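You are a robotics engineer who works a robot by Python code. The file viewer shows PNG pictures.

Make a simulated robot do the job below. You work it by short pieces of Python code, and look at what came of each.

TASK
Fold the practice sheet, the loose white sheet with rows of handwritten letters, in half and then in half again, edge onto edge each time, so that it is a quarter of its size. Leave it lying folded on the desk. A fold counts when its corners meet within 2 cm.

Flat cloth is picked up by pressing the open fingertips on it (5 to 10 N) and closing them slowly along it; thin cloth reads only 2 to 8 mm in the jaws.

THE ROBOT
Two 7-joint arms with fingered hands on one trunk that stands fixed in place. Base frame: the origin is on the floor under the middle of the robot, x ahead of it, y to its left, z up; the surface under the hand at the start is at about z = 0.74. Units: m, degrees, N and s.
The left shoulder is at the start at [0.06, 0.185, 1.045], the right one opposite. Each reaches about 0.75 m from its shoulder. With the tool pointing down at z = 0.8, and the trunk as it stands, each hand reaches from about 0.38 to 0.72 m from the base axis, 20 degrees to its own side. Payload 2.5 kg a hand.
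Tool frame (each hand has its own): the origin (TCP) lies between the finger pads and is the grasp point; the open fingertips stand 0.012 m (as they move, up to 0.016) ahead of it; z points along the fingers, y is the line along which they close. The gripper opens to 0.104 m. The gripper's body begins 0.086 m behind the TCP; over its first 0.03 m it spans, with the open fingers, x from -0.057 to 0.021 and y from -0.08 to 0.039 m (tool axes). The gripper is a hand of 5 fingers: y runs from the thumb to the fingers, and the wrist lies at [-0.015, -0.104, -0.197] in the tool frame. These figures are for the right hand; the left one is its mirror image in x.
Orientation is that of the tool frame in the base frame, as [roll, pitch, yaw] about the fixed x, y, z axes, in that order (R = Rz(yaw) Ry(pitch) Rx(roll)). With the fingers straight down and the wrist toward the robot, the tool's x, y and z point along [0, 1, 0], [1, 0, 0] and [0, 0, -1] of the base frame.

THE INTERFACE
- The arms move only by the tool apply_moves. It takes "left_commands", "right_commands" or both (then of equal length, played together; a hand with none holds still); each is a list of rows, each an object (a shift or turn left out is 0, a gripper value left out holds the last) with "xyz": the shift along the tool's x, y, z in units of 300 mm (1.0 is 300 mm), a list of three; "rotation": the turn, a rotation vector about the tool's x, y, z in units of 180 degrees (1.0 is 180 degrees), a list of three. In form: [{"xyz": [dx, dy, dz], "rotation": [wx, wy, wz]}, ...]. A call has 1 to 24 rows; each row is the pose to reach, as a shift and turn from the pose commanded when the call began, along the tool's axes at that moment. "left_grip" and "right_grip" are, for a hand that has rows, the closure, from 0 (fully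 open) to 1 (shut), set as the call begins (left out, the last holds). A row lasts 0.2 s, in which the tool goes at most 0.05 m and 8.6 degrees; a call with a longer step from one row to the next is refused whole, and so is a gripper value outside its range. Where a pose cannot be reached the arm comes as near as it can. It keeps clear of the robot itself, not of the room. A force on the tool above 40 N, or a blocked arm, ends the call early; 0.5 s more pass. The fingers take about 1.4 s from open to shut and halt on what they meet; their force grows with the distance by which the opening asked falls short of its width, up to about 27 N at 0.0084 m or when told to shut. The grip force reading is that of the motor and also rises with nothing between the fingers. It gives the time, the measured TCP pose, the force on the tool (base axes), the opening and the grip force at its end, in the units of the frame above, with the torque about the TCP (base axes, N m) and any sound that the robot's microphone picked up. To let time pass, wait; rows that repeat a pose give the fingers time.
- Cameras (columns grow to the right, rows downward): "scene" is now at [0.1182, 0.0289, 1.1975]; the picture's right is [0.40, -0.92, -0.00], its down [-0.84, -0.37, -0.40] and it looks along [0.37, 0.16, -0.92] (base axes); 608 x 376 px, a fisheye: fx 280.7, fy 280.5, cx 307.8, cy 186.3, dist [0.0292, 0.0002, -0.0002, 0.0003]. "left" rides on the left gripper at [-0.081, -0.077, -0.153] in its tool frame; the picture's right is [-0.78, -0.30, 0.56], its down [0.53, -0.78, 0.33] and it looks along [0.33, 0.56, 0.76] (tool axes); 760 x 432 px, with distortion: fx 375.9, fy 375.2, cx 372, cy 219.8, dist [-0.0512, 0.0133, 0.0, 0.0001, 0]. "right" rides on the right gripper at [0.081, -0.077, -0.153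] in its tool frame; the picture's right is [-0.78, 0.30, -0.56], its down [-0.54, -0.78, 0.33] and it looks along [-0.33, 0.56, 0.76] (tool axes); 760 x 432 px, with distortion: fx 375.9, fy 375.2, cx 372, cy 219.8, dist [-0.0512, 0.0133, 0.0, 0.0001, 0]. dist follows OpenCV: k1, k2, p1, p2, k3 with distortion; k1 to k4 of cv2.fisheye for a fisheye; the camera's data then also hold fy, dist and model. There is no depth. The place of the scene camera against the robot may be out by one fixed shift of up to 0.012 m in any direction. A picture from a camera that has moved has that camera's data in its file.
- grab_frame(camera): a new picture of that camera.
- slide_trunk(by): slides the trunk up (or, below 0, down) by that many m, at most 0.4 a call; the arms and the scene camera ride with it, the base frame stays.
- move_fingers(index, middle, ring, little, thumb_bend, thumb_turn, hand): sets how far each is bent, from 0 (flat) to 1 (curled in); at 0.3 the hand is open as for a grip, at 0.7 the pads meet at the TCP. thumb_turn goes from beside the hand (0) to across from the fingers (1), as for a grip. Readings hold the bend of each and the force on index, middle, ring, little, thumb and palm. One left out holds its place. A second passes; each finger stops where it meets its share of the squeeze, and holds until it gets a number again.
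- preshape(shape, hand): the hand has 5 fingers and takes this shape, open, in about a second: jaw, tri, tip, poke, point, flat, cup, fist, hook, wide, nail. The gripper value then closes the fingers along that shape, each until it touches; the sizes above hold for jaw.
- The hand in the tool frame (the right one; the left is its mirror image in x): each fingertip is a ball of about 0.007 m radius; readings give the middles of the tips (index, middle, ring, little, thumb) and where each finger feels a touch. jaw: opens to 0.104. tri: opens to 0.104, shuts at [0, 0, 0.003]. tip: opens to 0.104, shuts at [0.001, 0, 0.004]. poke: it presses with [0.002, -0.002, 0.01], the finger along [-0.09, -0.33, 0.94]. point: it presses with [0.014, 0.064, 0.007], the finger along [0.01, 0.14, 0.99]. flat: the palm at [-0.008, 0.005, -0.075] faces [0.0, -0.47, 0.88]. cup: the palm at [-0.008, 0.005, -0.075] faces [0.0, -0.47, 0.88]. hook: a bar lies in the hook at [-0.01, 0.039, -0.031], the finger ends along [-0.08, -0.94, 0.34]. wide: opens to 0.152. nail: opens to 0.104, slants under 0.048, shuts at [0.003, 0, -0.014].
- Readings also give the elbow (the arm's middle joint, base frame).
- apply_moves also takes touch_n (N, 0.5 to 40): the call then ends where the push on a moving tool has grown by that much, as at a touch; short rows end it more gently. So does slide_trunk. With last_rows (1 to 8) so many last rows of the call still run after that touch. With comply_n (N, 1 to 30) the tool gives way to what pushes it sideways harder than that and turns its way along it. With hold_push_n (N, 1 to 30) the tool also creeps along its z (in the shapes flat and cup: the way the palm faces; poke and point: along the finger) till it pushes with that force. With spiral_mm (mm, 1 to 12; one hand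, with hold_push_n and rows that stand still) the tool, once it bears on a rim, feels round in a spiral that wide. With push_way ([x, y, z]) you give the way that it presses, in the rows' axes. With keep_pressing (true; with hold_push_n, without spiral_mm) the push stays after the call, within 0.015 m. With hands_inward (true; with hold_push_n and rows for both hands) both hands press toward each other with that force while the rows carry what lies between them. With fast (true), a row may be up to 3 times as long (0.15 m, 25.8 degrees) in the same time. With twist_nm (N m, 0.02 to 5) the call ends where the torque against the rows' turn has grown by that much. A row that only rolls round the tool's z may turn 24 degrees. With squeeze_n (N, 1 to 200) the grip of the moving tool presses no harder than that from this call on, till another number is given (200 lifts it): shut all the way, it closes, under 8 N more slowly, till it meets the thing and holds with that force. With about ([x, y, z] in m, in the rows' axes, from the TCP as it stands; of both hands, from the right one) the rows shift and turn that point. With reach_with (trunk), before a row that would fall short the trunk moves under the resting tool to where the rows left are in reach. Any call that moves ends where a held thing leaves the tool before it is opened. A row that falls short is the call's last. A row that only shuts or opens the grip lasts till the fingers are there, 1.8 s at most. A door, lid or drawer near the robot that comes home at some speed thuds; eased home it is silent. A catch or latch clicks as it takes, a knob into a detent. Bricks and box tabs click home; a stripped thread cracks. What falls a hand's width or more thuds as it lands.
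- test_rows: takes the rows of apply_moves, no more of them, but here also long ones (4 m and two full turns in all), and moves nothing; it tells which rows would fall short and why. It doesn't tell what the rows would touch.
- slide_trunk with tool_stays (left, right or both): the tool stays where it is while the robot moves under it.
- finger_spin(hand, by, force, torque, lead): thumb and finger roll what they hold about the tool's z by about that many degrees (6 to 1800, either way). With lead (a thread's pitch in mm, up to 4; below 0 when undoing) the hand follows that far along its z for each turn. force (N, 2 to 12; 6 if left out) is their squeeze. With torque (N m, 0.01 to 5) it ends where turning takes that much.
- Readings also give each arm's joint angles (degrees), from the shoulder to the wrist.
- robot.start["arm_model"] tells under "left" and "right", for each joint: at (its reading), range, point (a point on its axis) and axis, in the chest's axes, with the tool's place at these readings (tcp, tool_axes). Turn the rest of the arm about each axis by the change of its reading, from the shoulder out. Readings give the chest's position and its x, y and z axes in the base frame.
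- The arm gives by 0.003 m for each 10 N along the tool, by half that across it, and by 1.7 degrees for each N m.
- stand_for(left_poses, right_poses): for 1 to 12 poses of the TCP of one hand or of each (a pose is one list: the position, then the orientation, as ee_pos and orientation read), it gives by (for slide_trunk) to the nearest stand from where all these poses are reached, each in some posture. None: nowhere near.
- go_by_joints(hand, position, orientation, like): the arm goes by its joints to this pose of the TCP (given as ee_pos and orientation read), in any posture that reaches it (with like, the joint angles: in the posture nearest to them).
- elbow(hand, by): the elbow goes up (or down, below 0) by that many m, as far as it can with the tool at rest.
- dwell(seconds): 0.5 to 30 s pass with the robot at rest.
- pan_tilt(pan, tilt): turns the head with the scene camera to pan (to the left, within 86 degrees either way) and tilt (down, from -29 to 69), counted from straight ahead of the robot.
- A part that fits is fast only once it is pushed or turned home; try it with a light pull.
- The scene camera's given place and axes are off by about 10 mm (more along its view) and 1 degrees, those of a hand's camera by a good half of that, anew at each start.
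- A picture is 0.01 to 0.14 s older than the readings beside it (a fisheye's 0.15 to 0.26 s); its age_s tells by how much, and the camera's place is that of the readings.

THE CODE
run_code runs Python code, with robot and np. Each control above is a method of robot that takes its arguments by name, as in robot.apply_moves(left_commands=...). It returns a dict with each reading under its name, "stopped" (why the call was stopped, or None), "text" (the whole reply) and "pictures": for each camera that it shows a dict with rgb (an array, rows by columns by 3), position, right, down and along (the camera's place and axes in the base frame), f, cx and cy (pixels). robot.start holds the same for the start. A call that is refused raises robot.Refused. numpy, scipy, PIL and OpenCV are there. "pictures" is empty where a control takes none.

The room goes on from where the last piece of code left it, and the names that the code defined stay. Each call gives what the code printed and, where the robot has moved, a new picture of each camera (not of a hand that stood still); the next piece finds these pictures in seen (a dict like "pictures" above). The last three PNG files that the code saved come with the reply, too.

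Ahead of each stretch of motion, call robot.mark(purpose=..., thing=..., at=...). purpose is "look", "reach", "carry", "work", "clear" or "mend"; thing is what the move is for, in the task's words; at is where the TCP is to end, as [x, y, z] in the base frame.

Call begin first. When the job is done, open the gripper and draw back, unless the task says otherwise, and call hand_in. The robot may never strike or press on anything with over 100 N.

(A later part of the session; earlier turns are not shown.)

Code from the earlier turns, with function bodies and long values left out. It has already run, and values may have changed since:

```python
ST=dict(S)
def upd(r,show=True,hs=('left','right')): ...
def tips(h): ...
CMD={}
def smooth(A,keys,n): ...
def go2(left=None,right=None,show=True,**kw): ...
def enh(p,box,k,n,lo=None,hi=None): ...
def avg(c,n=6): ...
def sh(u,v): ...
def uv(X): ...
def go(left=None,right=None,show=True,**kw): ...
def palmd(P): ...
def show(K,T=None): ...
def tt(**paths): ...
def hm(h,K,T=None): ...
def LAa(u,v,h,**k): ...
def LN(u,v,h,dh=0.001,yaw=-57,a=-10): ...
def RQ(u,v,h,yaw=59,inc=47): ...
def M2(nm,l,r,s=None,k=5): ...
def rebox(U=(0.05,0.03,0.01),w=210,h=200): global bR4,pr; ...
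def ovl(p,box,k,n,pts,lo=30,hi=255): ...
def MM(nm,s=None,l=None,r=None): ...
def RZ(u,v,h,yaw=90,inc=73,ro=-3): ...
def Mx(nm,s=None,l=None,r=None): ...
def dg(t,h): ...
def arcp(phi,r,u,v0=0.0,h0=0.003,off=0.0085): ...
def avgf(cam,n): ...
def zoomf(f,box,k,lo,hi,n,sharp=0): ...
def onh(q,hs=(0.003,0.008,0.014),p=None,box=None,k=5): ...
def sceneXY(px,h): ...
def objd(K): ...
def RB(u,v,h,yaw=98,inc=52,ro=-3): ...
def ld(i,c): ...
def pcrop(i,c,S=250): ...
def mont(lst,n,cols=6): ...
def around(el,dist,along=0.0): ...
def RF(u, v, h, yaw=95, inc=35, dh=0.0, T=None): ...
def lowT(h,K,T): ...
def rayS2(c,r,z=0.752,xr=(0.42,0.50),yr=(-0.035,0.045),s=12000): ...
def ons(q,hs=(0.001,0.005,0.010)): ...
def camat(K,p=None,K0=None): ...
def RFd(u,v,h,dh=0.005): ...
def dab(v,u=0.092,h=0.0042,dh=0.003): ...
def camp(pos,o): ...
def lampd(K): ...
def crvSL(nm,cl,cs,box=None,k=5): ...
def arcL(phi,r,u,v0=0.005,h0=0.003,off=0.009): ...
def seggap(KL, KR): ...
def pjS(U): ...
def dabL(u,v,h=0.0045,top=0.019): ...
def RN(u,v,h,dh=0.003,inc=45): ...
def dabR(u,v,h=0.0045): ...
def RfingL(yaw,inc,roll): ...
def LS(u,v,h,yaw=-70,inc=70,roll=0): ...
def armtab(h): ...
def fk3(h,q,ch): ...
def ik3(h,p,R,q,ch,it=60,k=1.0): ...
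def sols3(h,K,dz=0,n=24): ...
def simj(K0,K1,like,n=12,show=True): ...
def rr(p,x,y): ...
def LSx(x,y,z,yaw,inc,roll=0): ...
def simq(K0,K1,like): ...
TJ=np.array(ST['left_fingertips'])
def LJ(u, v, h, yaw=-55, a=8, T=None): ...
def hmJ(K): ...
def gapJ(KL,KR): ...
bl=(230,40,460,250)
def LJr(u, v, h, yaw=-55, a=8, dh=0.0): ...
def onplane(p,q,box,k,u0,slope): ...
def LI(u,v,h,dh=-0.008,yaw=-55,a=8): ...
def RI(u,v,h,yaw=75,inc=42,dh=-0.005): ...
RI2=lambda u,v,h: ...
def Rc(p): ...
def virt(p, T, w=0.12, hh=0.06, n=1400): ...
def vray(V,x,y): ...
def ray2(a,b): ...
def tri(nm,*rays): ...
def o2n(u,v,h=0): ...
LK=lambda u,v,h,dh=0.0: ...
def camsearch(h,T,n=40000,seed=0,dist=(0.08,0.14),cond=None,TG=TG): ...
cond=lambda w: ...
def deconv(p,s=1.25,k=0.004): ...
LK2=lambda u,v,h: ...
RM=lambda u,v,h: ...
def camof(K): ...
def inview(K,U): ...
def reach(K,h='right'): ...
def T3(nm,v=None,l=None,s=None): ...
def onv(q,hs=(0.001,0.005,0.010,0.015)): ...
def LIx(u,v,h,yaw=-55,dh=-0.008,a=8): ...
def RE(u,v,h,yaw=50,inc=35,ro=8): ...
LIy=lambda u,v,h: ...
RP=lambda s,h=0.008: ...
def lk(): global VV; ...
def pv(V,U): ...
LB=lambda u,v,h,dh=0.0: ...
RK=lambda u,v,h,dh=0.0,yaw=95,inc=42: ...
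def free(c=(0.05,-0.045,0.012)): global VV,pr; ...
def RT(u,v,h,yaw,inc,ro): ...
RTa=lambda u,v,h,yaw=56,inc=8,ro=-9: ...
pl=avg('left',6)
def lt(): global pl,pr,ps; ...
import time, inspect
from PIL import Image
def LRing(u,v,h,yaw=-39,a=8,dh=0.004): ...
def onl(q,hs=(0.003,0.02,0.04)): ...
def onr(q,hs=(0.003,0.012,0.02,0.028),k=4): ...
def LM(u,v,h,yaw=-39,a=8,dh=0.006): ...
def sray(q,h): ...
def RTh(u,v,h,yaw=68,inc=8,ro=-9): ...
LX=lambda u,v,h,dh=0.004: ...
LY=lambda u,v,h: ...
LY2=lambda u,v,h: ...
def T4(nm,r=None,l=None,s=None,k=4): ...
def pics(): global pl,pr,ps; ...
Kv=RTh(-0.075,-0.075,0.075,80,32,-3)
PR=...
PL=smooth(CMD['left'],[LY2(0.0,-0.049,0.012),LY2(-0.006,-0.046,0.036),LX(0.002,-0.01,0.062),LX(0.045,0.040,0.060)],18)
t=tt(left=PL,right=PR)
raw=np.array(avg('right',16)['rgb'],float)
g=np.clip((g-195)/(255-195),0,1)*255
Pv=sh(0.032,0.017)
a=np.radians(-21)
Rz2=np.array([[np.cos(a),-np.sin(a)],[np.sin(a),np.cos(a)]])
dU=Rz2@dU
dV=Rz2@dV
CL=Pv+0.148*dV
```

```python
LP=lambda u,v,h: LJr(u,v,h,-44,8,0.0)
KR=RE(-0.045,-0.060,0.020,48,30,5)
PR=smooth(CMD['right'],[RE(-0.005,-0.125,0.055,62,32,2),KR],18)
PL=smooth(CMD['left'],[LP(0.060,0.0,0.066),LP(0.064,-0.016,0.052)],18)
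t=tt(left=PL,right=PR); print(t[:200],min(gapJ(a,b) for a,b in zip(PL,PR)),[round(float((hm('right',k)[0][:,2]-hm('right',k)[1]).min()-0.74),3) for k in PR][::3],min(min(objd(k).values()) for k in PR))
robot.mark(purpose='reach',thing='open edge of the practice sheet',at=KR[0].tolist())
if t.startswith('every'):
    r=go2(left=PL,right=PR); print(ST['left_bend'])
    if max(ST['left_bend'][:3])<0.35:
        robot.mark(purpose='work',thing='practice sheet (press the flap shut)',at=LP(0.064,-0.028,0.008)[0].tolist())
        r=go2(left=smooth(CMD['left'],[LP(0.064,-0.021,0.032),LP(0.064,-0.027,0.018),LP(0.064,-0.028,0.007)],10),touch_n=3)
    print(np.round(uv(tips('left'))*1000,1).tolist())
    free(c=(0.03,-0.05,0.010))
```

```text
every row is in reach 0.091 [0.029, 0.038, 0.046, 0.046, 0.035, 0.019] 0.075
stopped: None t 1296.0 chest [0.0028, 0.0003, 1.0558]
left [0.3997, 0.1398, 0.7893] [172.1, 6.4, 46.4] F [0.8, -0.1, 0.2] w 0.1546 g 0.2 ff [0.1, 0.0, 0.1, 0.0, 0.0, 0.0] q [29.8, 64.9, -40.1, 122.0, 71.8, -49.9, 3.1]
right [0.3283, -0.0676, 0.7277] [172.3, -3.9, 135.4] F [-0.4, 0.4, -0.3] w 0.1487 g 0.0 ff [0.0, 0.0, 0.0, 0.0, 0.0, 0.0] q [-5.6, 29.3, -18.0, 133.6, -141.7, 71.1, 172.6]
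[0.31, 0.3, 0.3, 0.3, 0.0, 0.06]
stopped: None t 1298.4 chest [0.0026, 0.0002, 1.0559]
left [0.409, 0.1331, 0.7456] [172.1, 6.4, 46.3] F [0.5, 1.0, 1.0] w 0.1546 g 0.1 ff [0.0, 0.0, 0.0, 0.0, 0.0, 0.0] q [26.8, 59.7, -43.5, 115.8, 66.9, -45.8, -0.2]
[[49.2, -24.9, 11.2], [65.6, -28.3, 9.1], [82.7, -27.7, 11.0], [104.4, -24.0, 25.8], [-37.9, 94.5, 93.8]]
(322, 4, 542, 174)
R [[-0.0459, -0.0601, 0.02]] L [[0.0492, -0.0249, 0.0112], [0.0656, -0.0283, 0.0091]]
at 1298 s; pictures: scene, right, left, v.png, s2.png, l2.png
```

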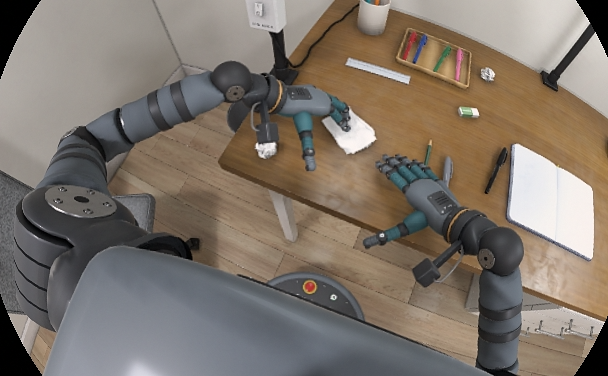

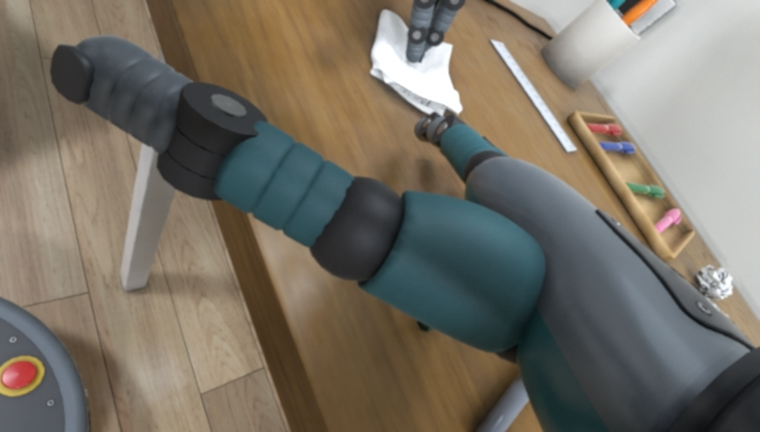

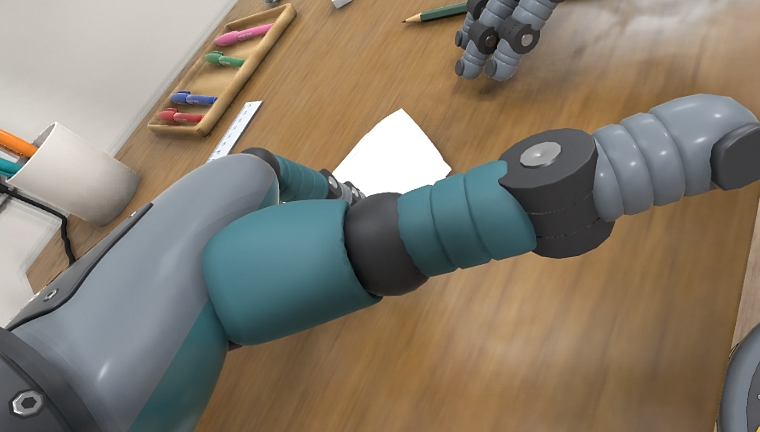

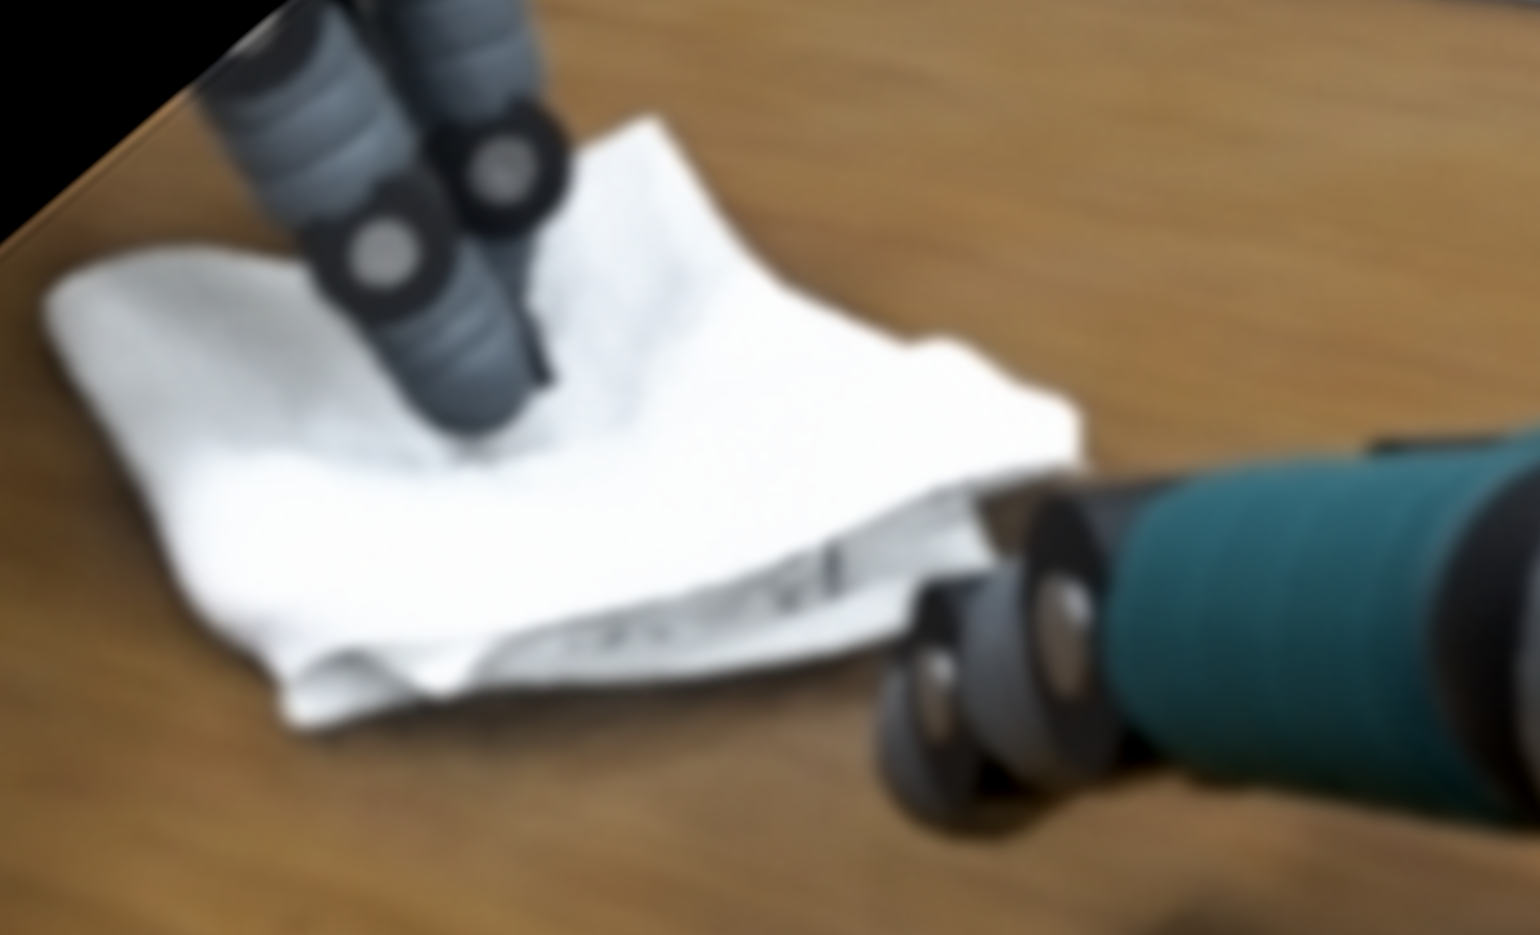

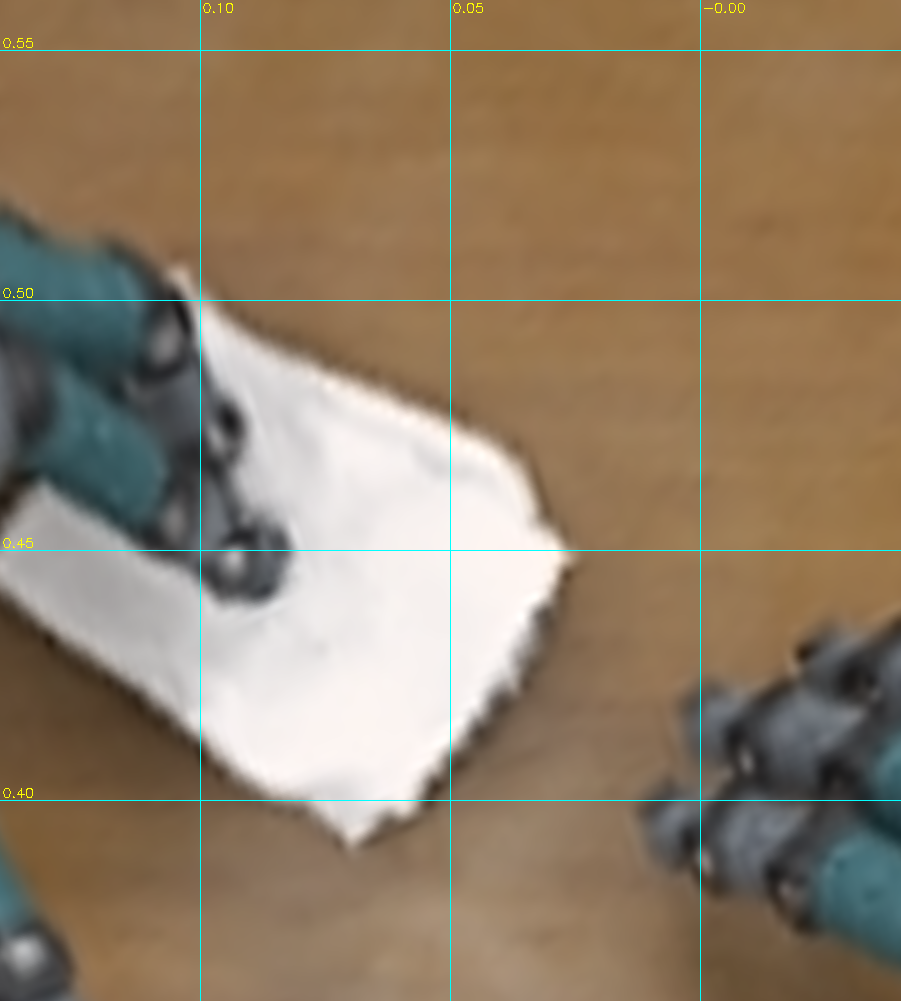

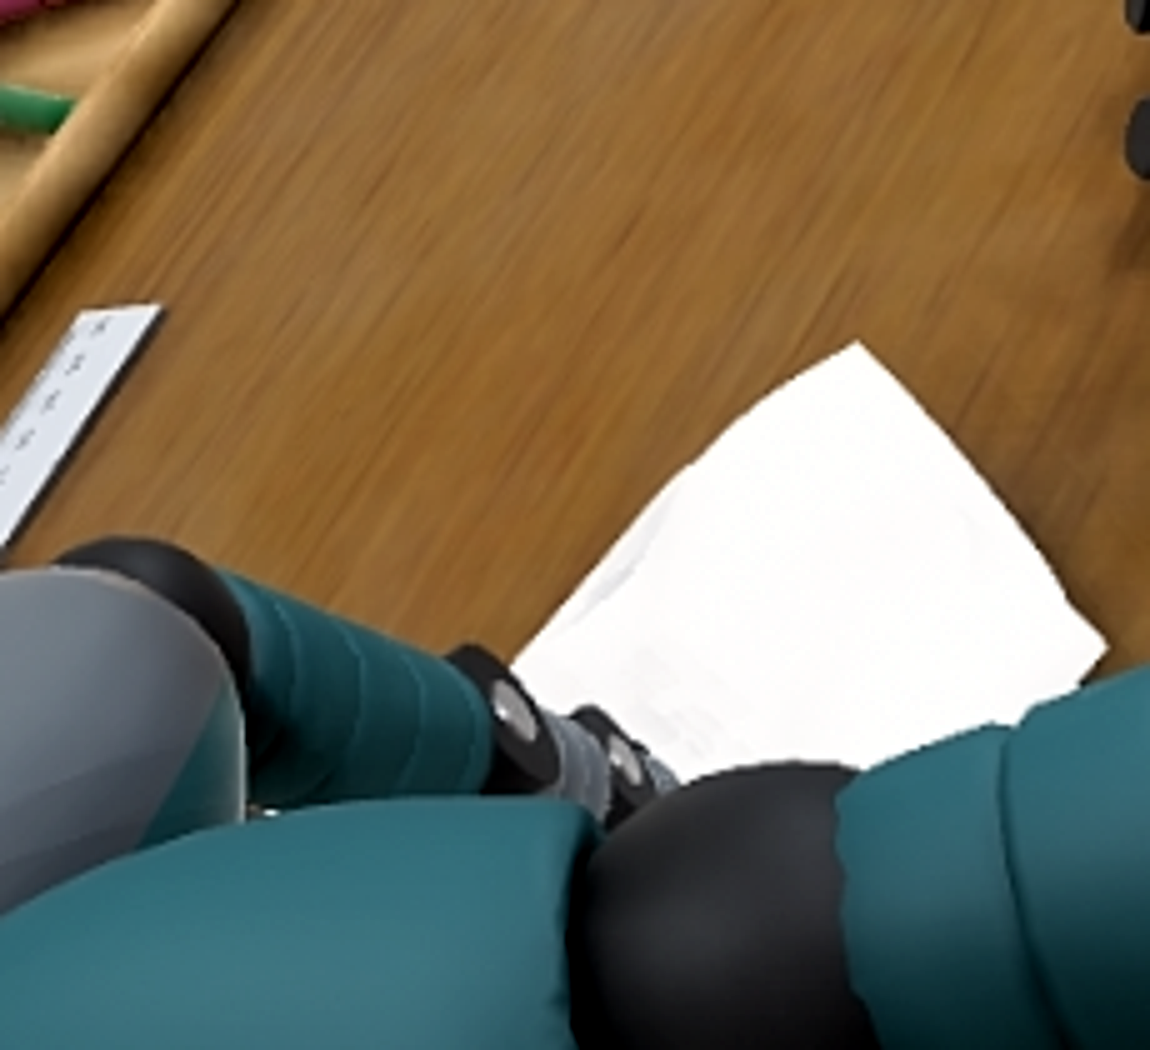

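```python
T3('LR',v=(1080,465),l=(857,340))
r=go2(left=smooth(CMD['left'],[LP(0.064,-0.028,0.005)],3),touch_n=2,show=True)
KE=lambda u,h=0.0075: RE(u,-0.056,h,48,32,7)
robot.mark(purpose='work',thing='open edge of the practice sheet (push the bottom layer flush)',at=KE(0.010)[0].tolist())
r=go2(right=smooth(CMD['right'],[KE(-0.028,0.011),KE(-0.016),KE(0.0),KE(0.009)],12),touch_n=3)
free(c=(0.03,-0.05,0.010)); print(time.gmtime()[3:6])
```

```text
LR [-1.8, -66.7, 20.6] [0.6, 0.6]
stopped: stopped in row 3 (left hand): the force on the tool changed by as much as was asked; the commanded pose now lies on the row's line, as far along as the tool got t 1299.8 chest [0.0025, 0.0002, 1.0558]
left [0.4094, 0.1324, 0.7447] [171.8, 6.4, 46.3] F [0.2, -0.1, 1.6] w 0.1546 g 0.0 ff [0.0, 0.0, 0.0, 0.1, 0.0, 0.0] q [26.4, 59.9, -43.4, 115.9, 66.7, -45.1, -0.3]
Traceback (most recent call last):
  File "code877", line 2, in <module>
    r=go2(left=smooth(CMD['left'],[LP(0.064,-0.028,0.005)],3),touch_n=2,show=True)
  File "code46", line 8, in go2
    if 'left the tool' not in r['stopped']: raise RuntimeError(r['stopped'])
                                            ^^^^^^^^^^^^^^^^^^^^^^^^^^^^^^^^
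RuntimeError: stopped in row 3 (left hand): the force on the tool changed by as much as was asked; the commanded pose now lies on the row's line, as far along as the tool got
at 1300 s; pictures: scene
```

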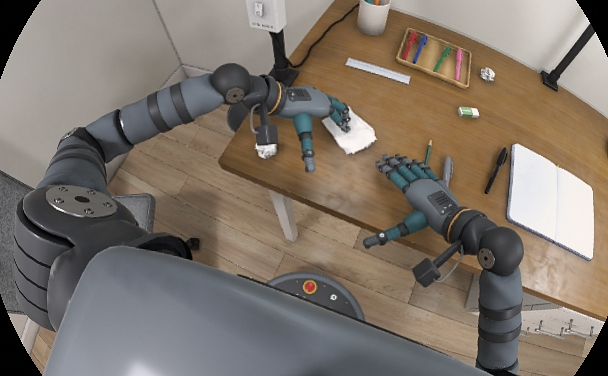

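```python
KE=lambda u,h=0.0075: RE(u,-0.056,h,48,32,7)
robot.mark(purpose='work',thing='open edge of the practice sheet (push the bottom layer flush)',at=KE(0.010)[0].tolist())
r=go(right=smooth(CMD['right'],[KE(-0.028,0.011),KE(-0.016),KE(0.0),KE(0.010)],12),touch_n=3)
free(c=(0.03,-0.05,0.010)); print(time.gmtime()[3:6])
```

```text
stopped: None t 1302.6 chest [0.0027, 0.0005, 1.0559]
right [0.3583, -0.0225, 0.7182] [174.8, -4.9, 134.6] F [-0.6, -1.9, 1.5] w 0.1487 g 0.2 ff [0.1, 0.5, 0.0, 0.0, 0.1, 0.1] q [1.9, 12.2, -20.8, 123.9, -151.1, 80.5, 168.2]
(335, 33, 555, 203)
R [[0.0089, -0.0541, 0.0067]] L [[0.0507, -0.025, 0.0109], [0.0672, -0.0283, 0.0088]]
(20, 11, 33)
at 1303 s; pictures: scene, right, v.png, s2.png, l2.png
```

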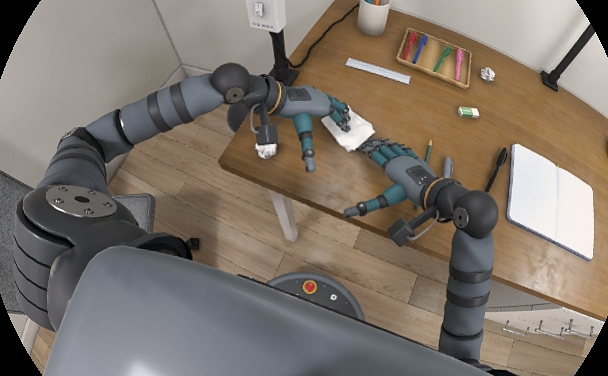

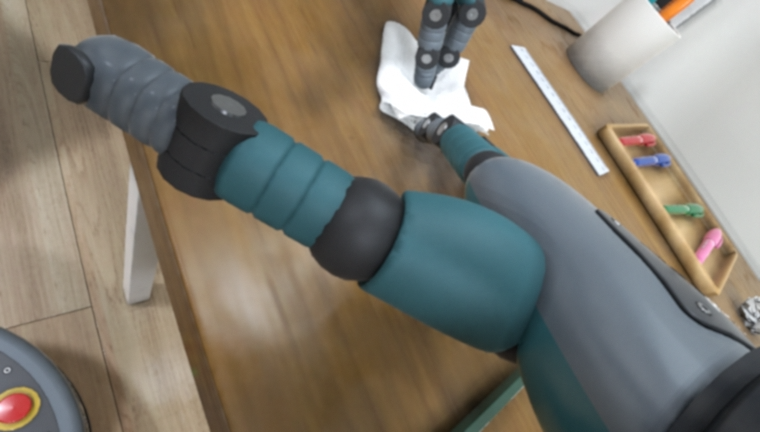

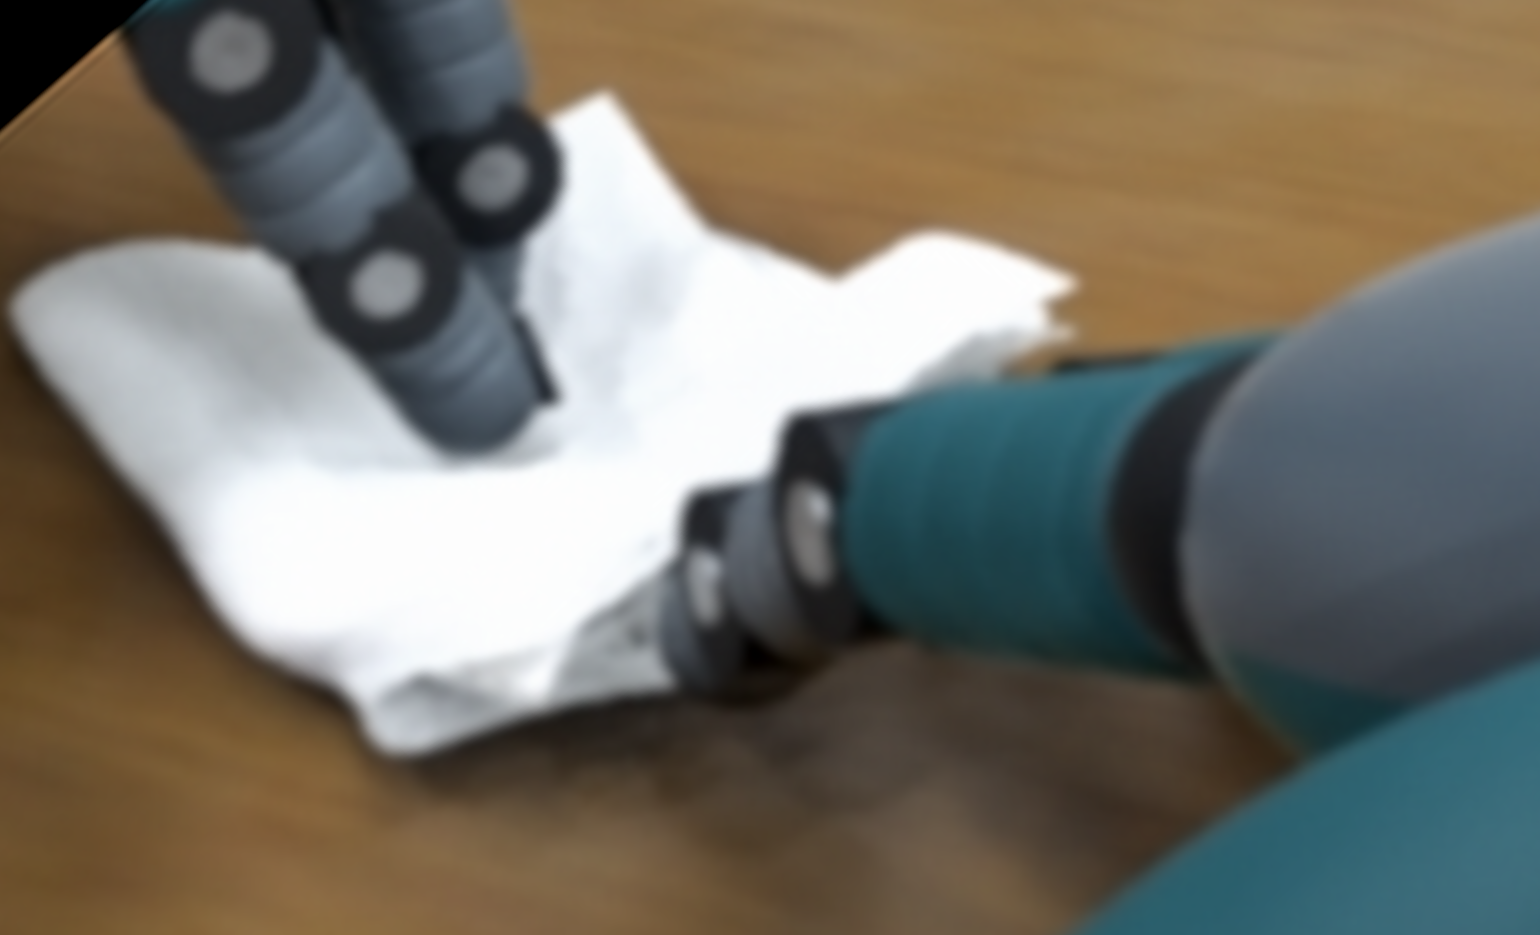

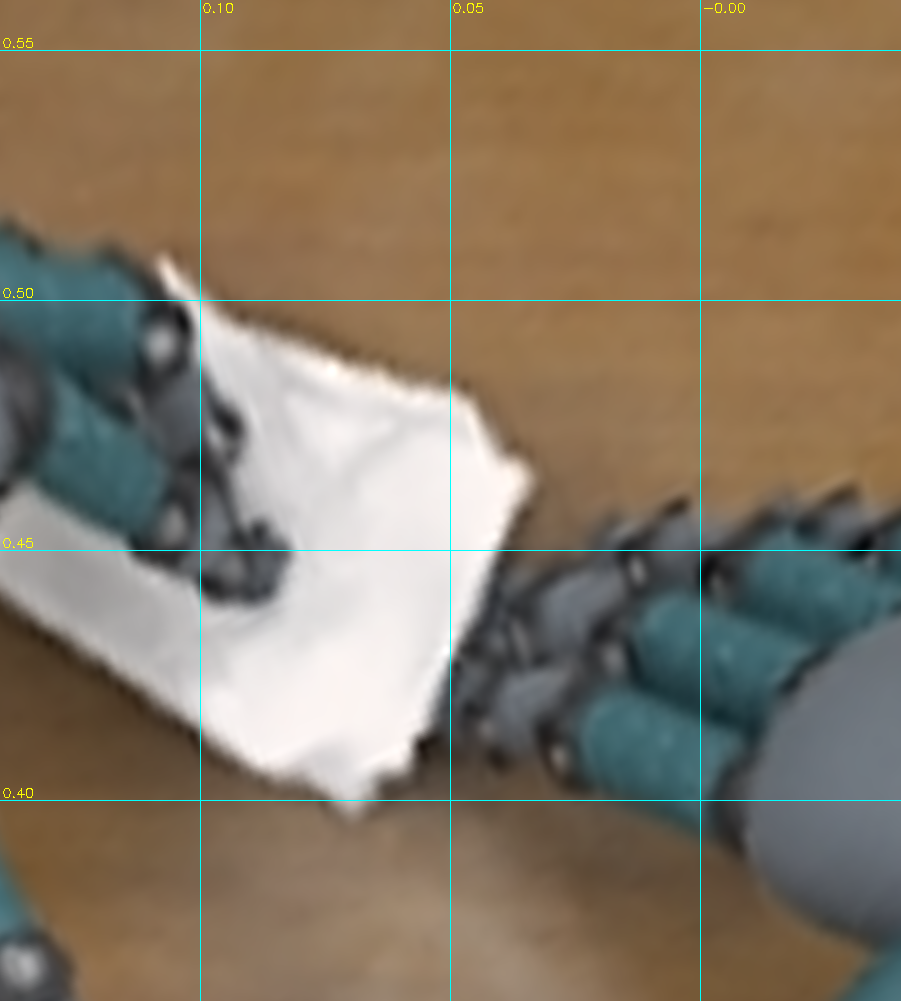

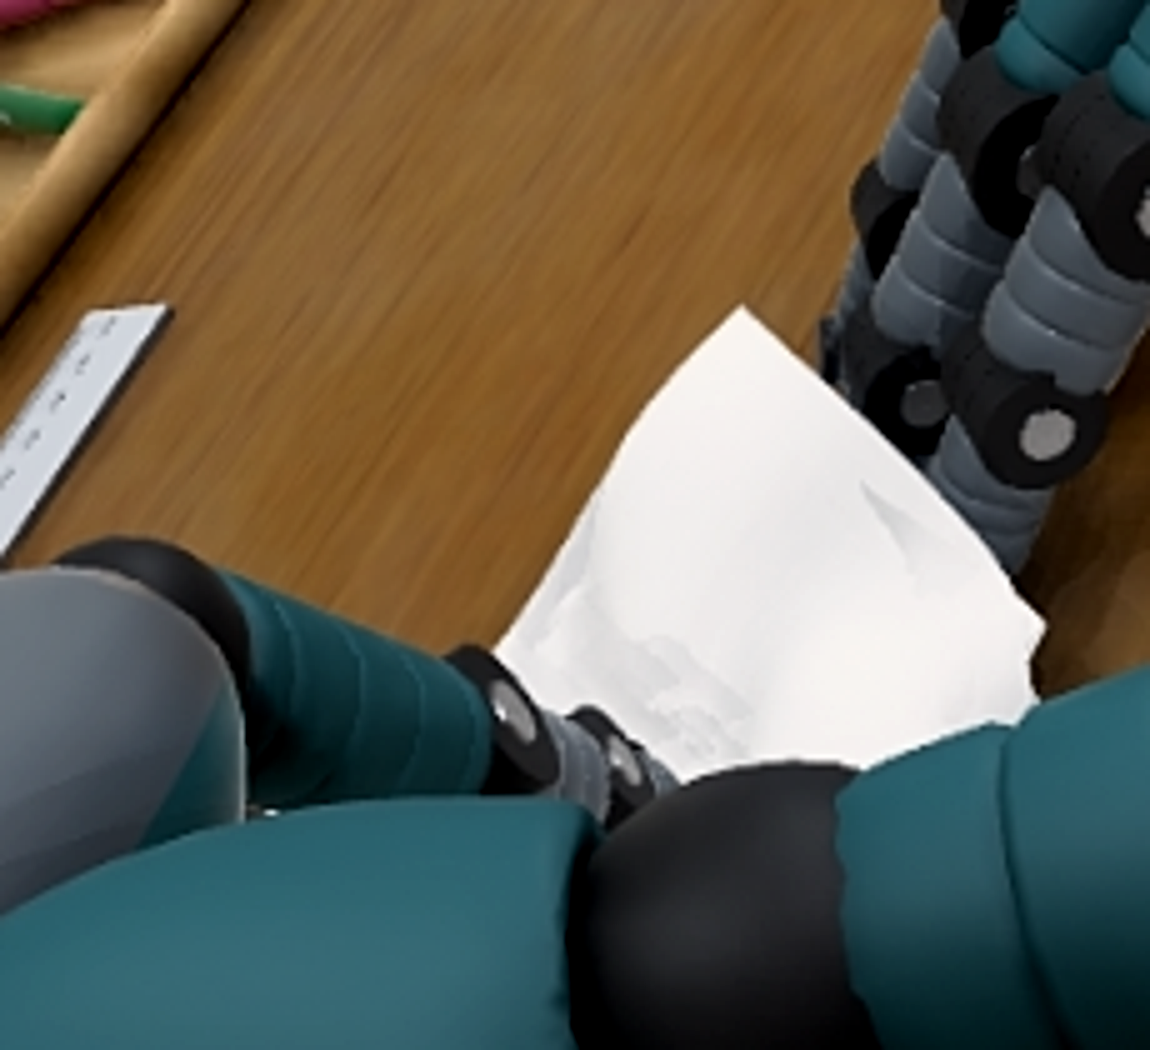

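```python
Kv=RE(-0.010,-0.135,0.045,70,32,2)
PR=smooth(CMD['right'],[KE(-0.010,0.009),KE(-0.028,0.018),RE(-0.026,-0.095,0.036,57,32,5),Kv],16)
PL=[CMD['left']]*4+smooth(CMD['left'],[LP(0.062,-0.022,0.028),LP(0.060,0.030,0.055)],12)
t=tt(left=PL,right=PR); print(t[:100])
robot.mark(purpose='clear',thing='practice sheet',at=Kv[0].tolist())
r=go2(left=PL,right=PR)
free(c=(0.035,-0.045,0.012)); print(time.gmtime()[3:6])
```

```text
every row is in reach
stopped: stopped in row 4 (left hand): the held thing left the tool; the commanded pose is now the measured one t 1303.7 chest [0.0031, 0.0011, 1.0561]
left [0.4096, 0.1338, 0.7449] [171.8, 6.4, 46.3] F [-0.6, 0.0, 1.1] w 0.1546 g 0.0 ff [0.1, 0.0, 0.1, 0.1, 0.1, 0.1] q [26.4, 59.8, -43.4, 115.9, 66.7, -45.2, -0.3]
right [0.3493, -0.0326, 0.7182] [175.1, -5.1, 134.8] F [0.5, -0.3, 0.7] w 0.1487 g 0.2 ff [0.1, 0.6, 0.0, 0.0, 0.1, 0.0] q [-0.8, 12.7, -18.4, 126.2, -150.2, 81.3, 166.5]
stopped: None t 1307.0 chest [0.0027, 0.0003, 1.0569]
left [0.3622, 0.1671, 0.7935] [172.8, 6.1, 45.3] F [0.2, -0.5, -0.3] w 0.1546 g 0.0 ff [0.0, 0.1, 0.1, 0.0, 0.0, 0.1] q [22.5, 78.3, -37.6, 128.4, 78.4, -41.1, -0.2]
right [0.4416, -0.1191, 0.7563] [174.1, -1.6, 159.2] F [0.2, -0.5, -0.4] w 0.1486 g 0.1 ff [0.0, 0.1, 0.1, 0.0, 0.1, 0.0] q [25.1, 22.9, -9.4, 97.5, -116.6, 91.1, 133.7]
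(250, 0, 470, 170)
R [[-0.0095, -0.1347, 0.0455]] L [[0.0424, 0.0327, 0.0583], [0.0588, 0.0291, 0.0563]]
(20, 12, 27)
at 1307 s; pictures: scene, right, left, v.png, s2.png, l2.png
```

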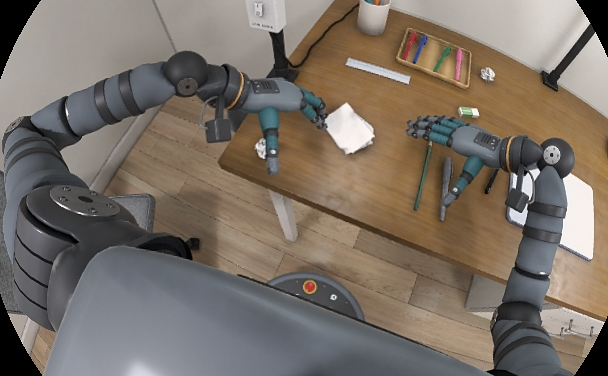

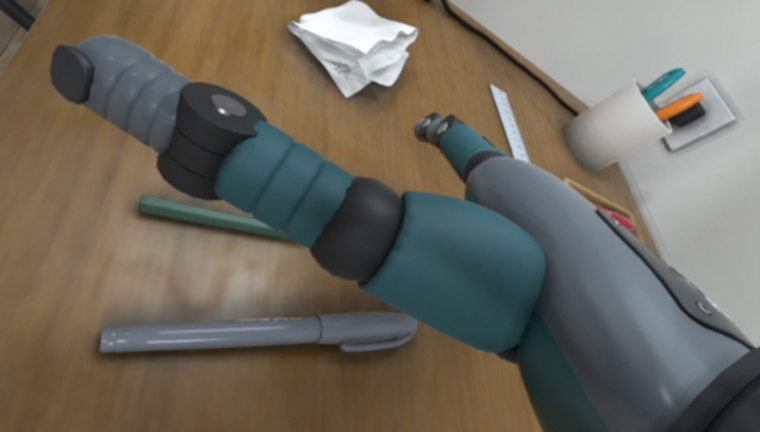

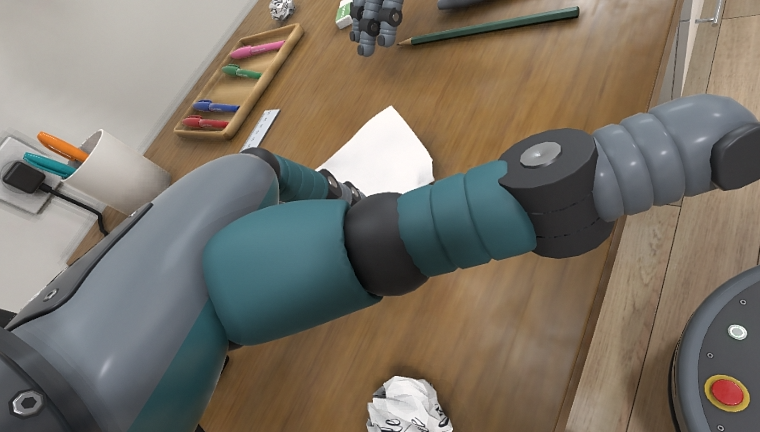

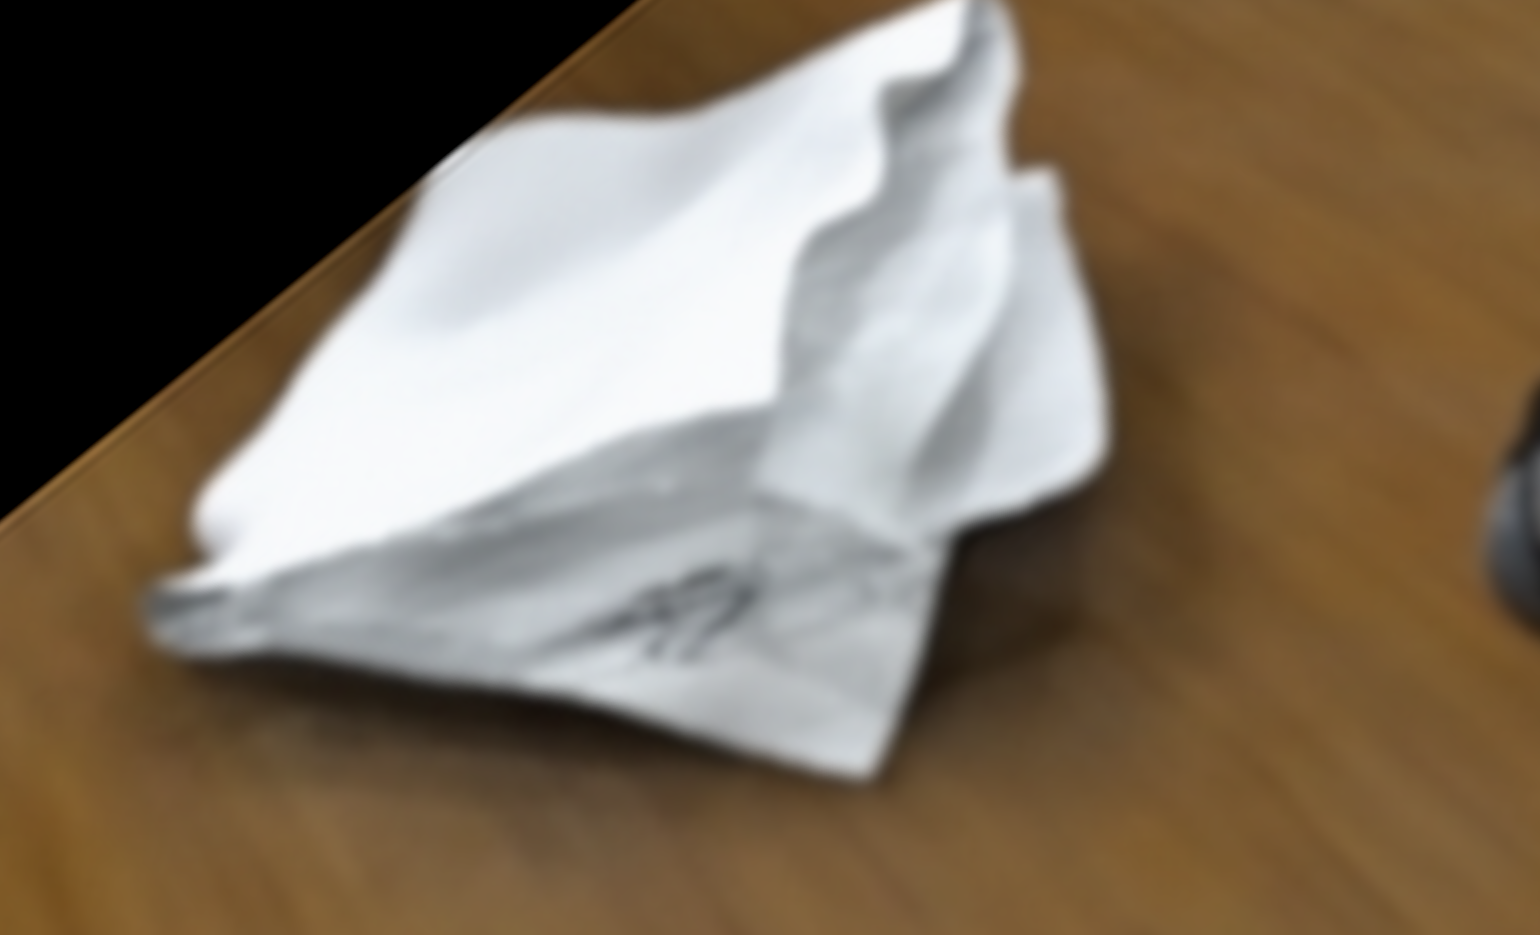

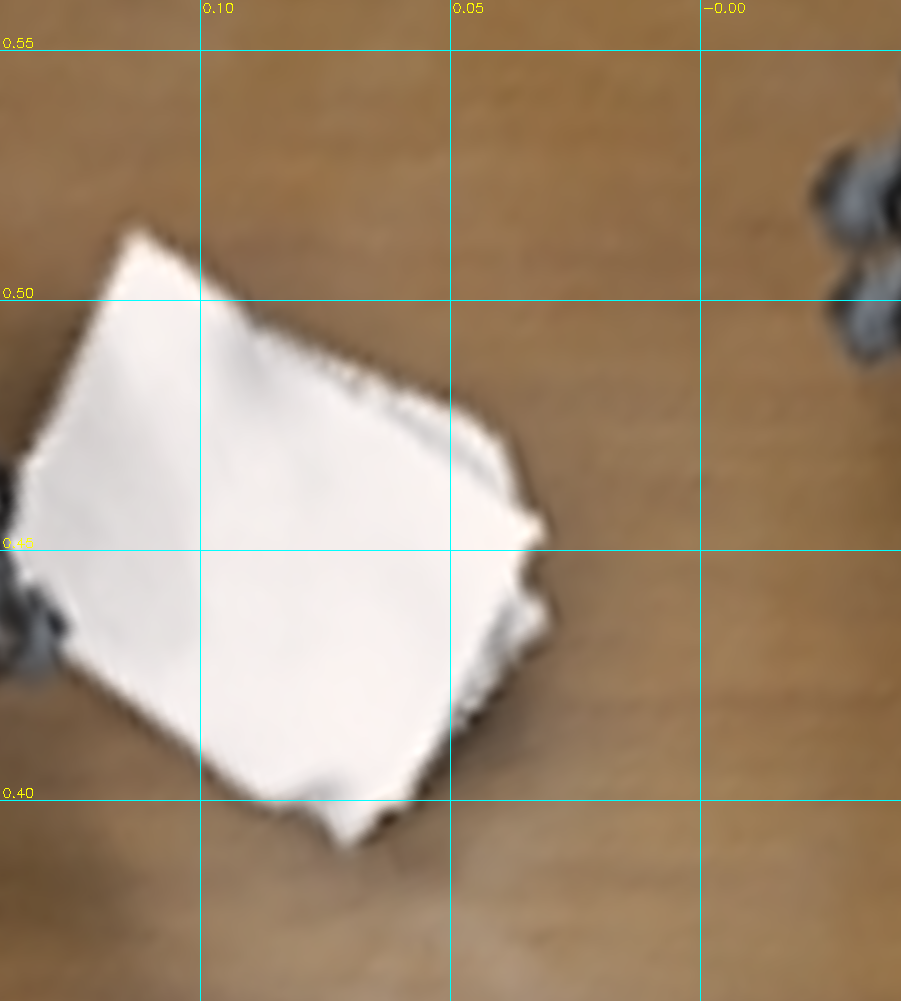

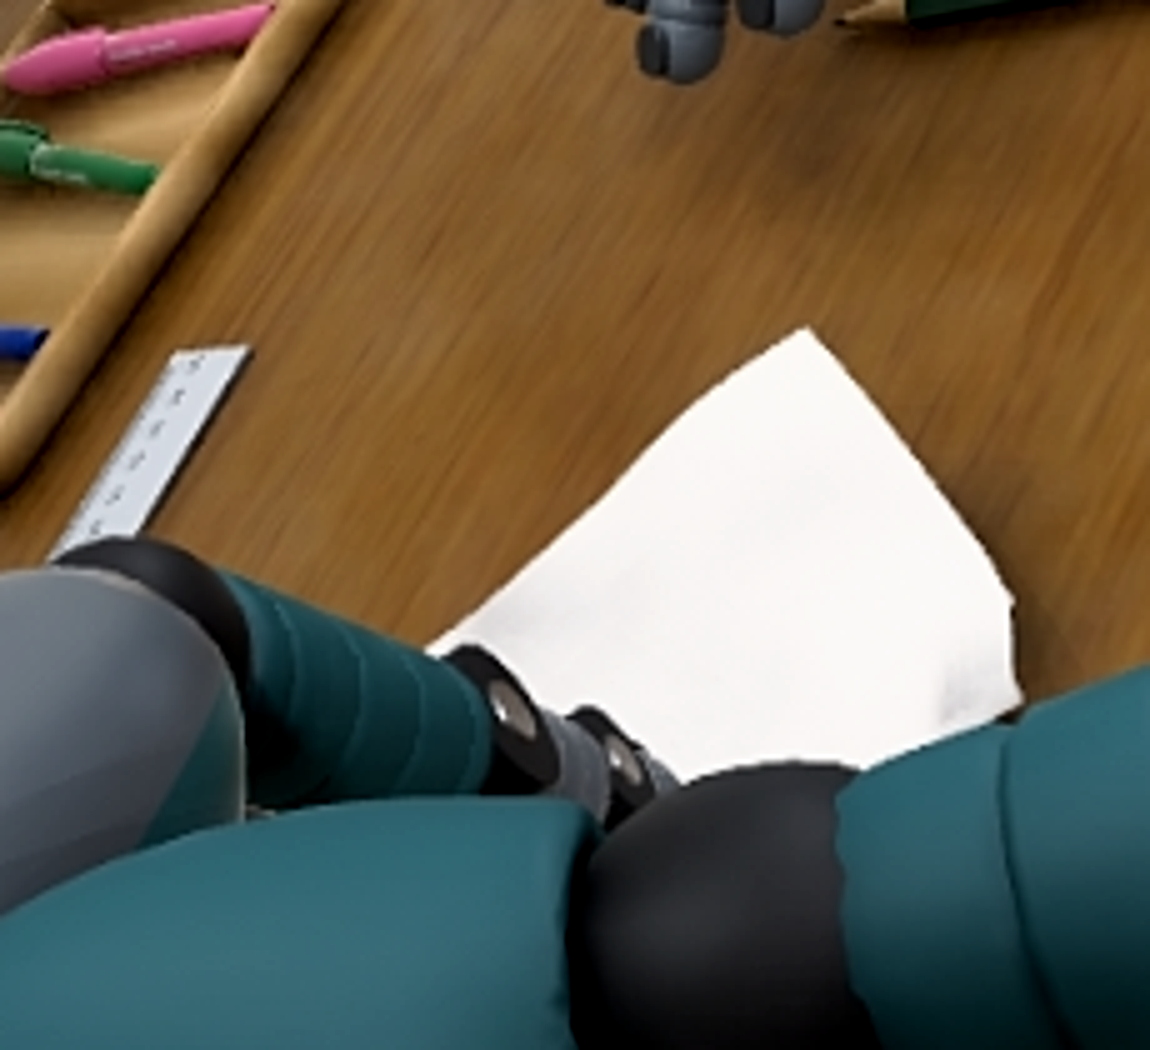

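```python
LRp=T3('LR',v=(775,400),l=(808,327)); T3('LR s',v=(775,400),s=(545,528)); T3('LL',v=(872,780),s=(552,622)); print(onv((872,780),(0.001,0.003)))
print('UR',onv((915,555),(0.010,0.014,0.018,0.022))); T3('N1',v=(1103,460),s=(497,435)); T3('CR',v=(985,-5),s=(135,228))
he=min(max(LRp[2]/1000-0.008,0.025),0.031); print(he)
KL=LJr(0.042,0.010,0.0095,-44,8,0.0)
PL=smooth(CMD['left'],[LJr(0.048,0.018,0.034,-44,8,0.0),KL],20)
K1=RTh(0.002,-0.082,he,58)
PR=smooth(CMD['right'],[RTh(-0.13,-0.105,0.072,68,26,-2),RTh(-0.045,-0.102,0.046,61,14,-7),K1],20)
t=tt(left=PL,right=PR); print(t[:200],min(gapJ(a,b) for a,b in zip(PL,PR)),[round(float((hm('right',k)[0][:,2]-hm('right',k)[1]).min()-0.74),3) for k in PR][::2],[min(objd(k).values()) for k in PR][::2],round(min(float(np.min(palmd(k))) for k in PL),3))
if t.startswith('every') and min(min(objd(k).values()) for k in PR)>0.008:
    robot.mark(purpose='reach',thing='gap under the top layer of the practice sheet',at=K1[0].tolist())
    r=go2(left=PL,right=PR); print(np.round(uv(tips('right')[4])*1000,1))
    pics(); enh(pl,bl,5,'l2.png',40,255); print(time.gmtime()[3:6])
```

```text
LR [-1.6, -56.4, 39.2] [0.2, 0.2]
LR s [-3.6, -54.9, 37.8] [2.5, 2.5]
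LL [1.0, -61.8, 0.8] [2.8, 2.8]
[[4, -63, 1], [2, -64, 3]]
UR [[27, -61, 10], [20, -62, 14], [13, -64, 18], [7, -66, 22]]
N1 [25.7, -74.2, 19.0] [4.2, 4.2]
CR [122.8, -68.3, -63.2] [34.7, 34.7]
0.031
every row is in reach 0.0954 [0.035, 0.035, 0.035, 0.035, 0.038, 0.043, 0.042, 0.035, 0.029, 0.024] [0.108, 0.099, 0.088, 0.078, 0.072, 0.066, 0.06, 0.061, 0.061, 0.057] 0.051
stopped: None t 1312.0 chest [0.0034, 0.0013, 1.0558]
left [0.366, 0.1431, 0.7477] [172.7, 6.2, 45.3] F [-0.5, -0.1, 0.1] w 0.1546 g 0.0 ff [0.0, 0.0, 0.0, 0.0, 0.0, 0.0] q [19.9, 68.6, -42.0, 125.3, 64.9, -41.2, 3.9]
right [0.5894, 0.0128, 0.7332] [150.5, 9.0, 149.7] F [-0.5, -0.4, 0.0] w 0.1486 g 0.0 ff [0.0, 0.0, 0.1, 0.0, 0.1, 0.1] q [38.2, 7.4, -23.1, 60.3, -107.1, 47.6, 109.9]
[[  4.2 -81.6  32.5]]
(20, 13, 29)
at 1312 s; pictures: scene, right, left, raw.png, s2.png, l2.png
```

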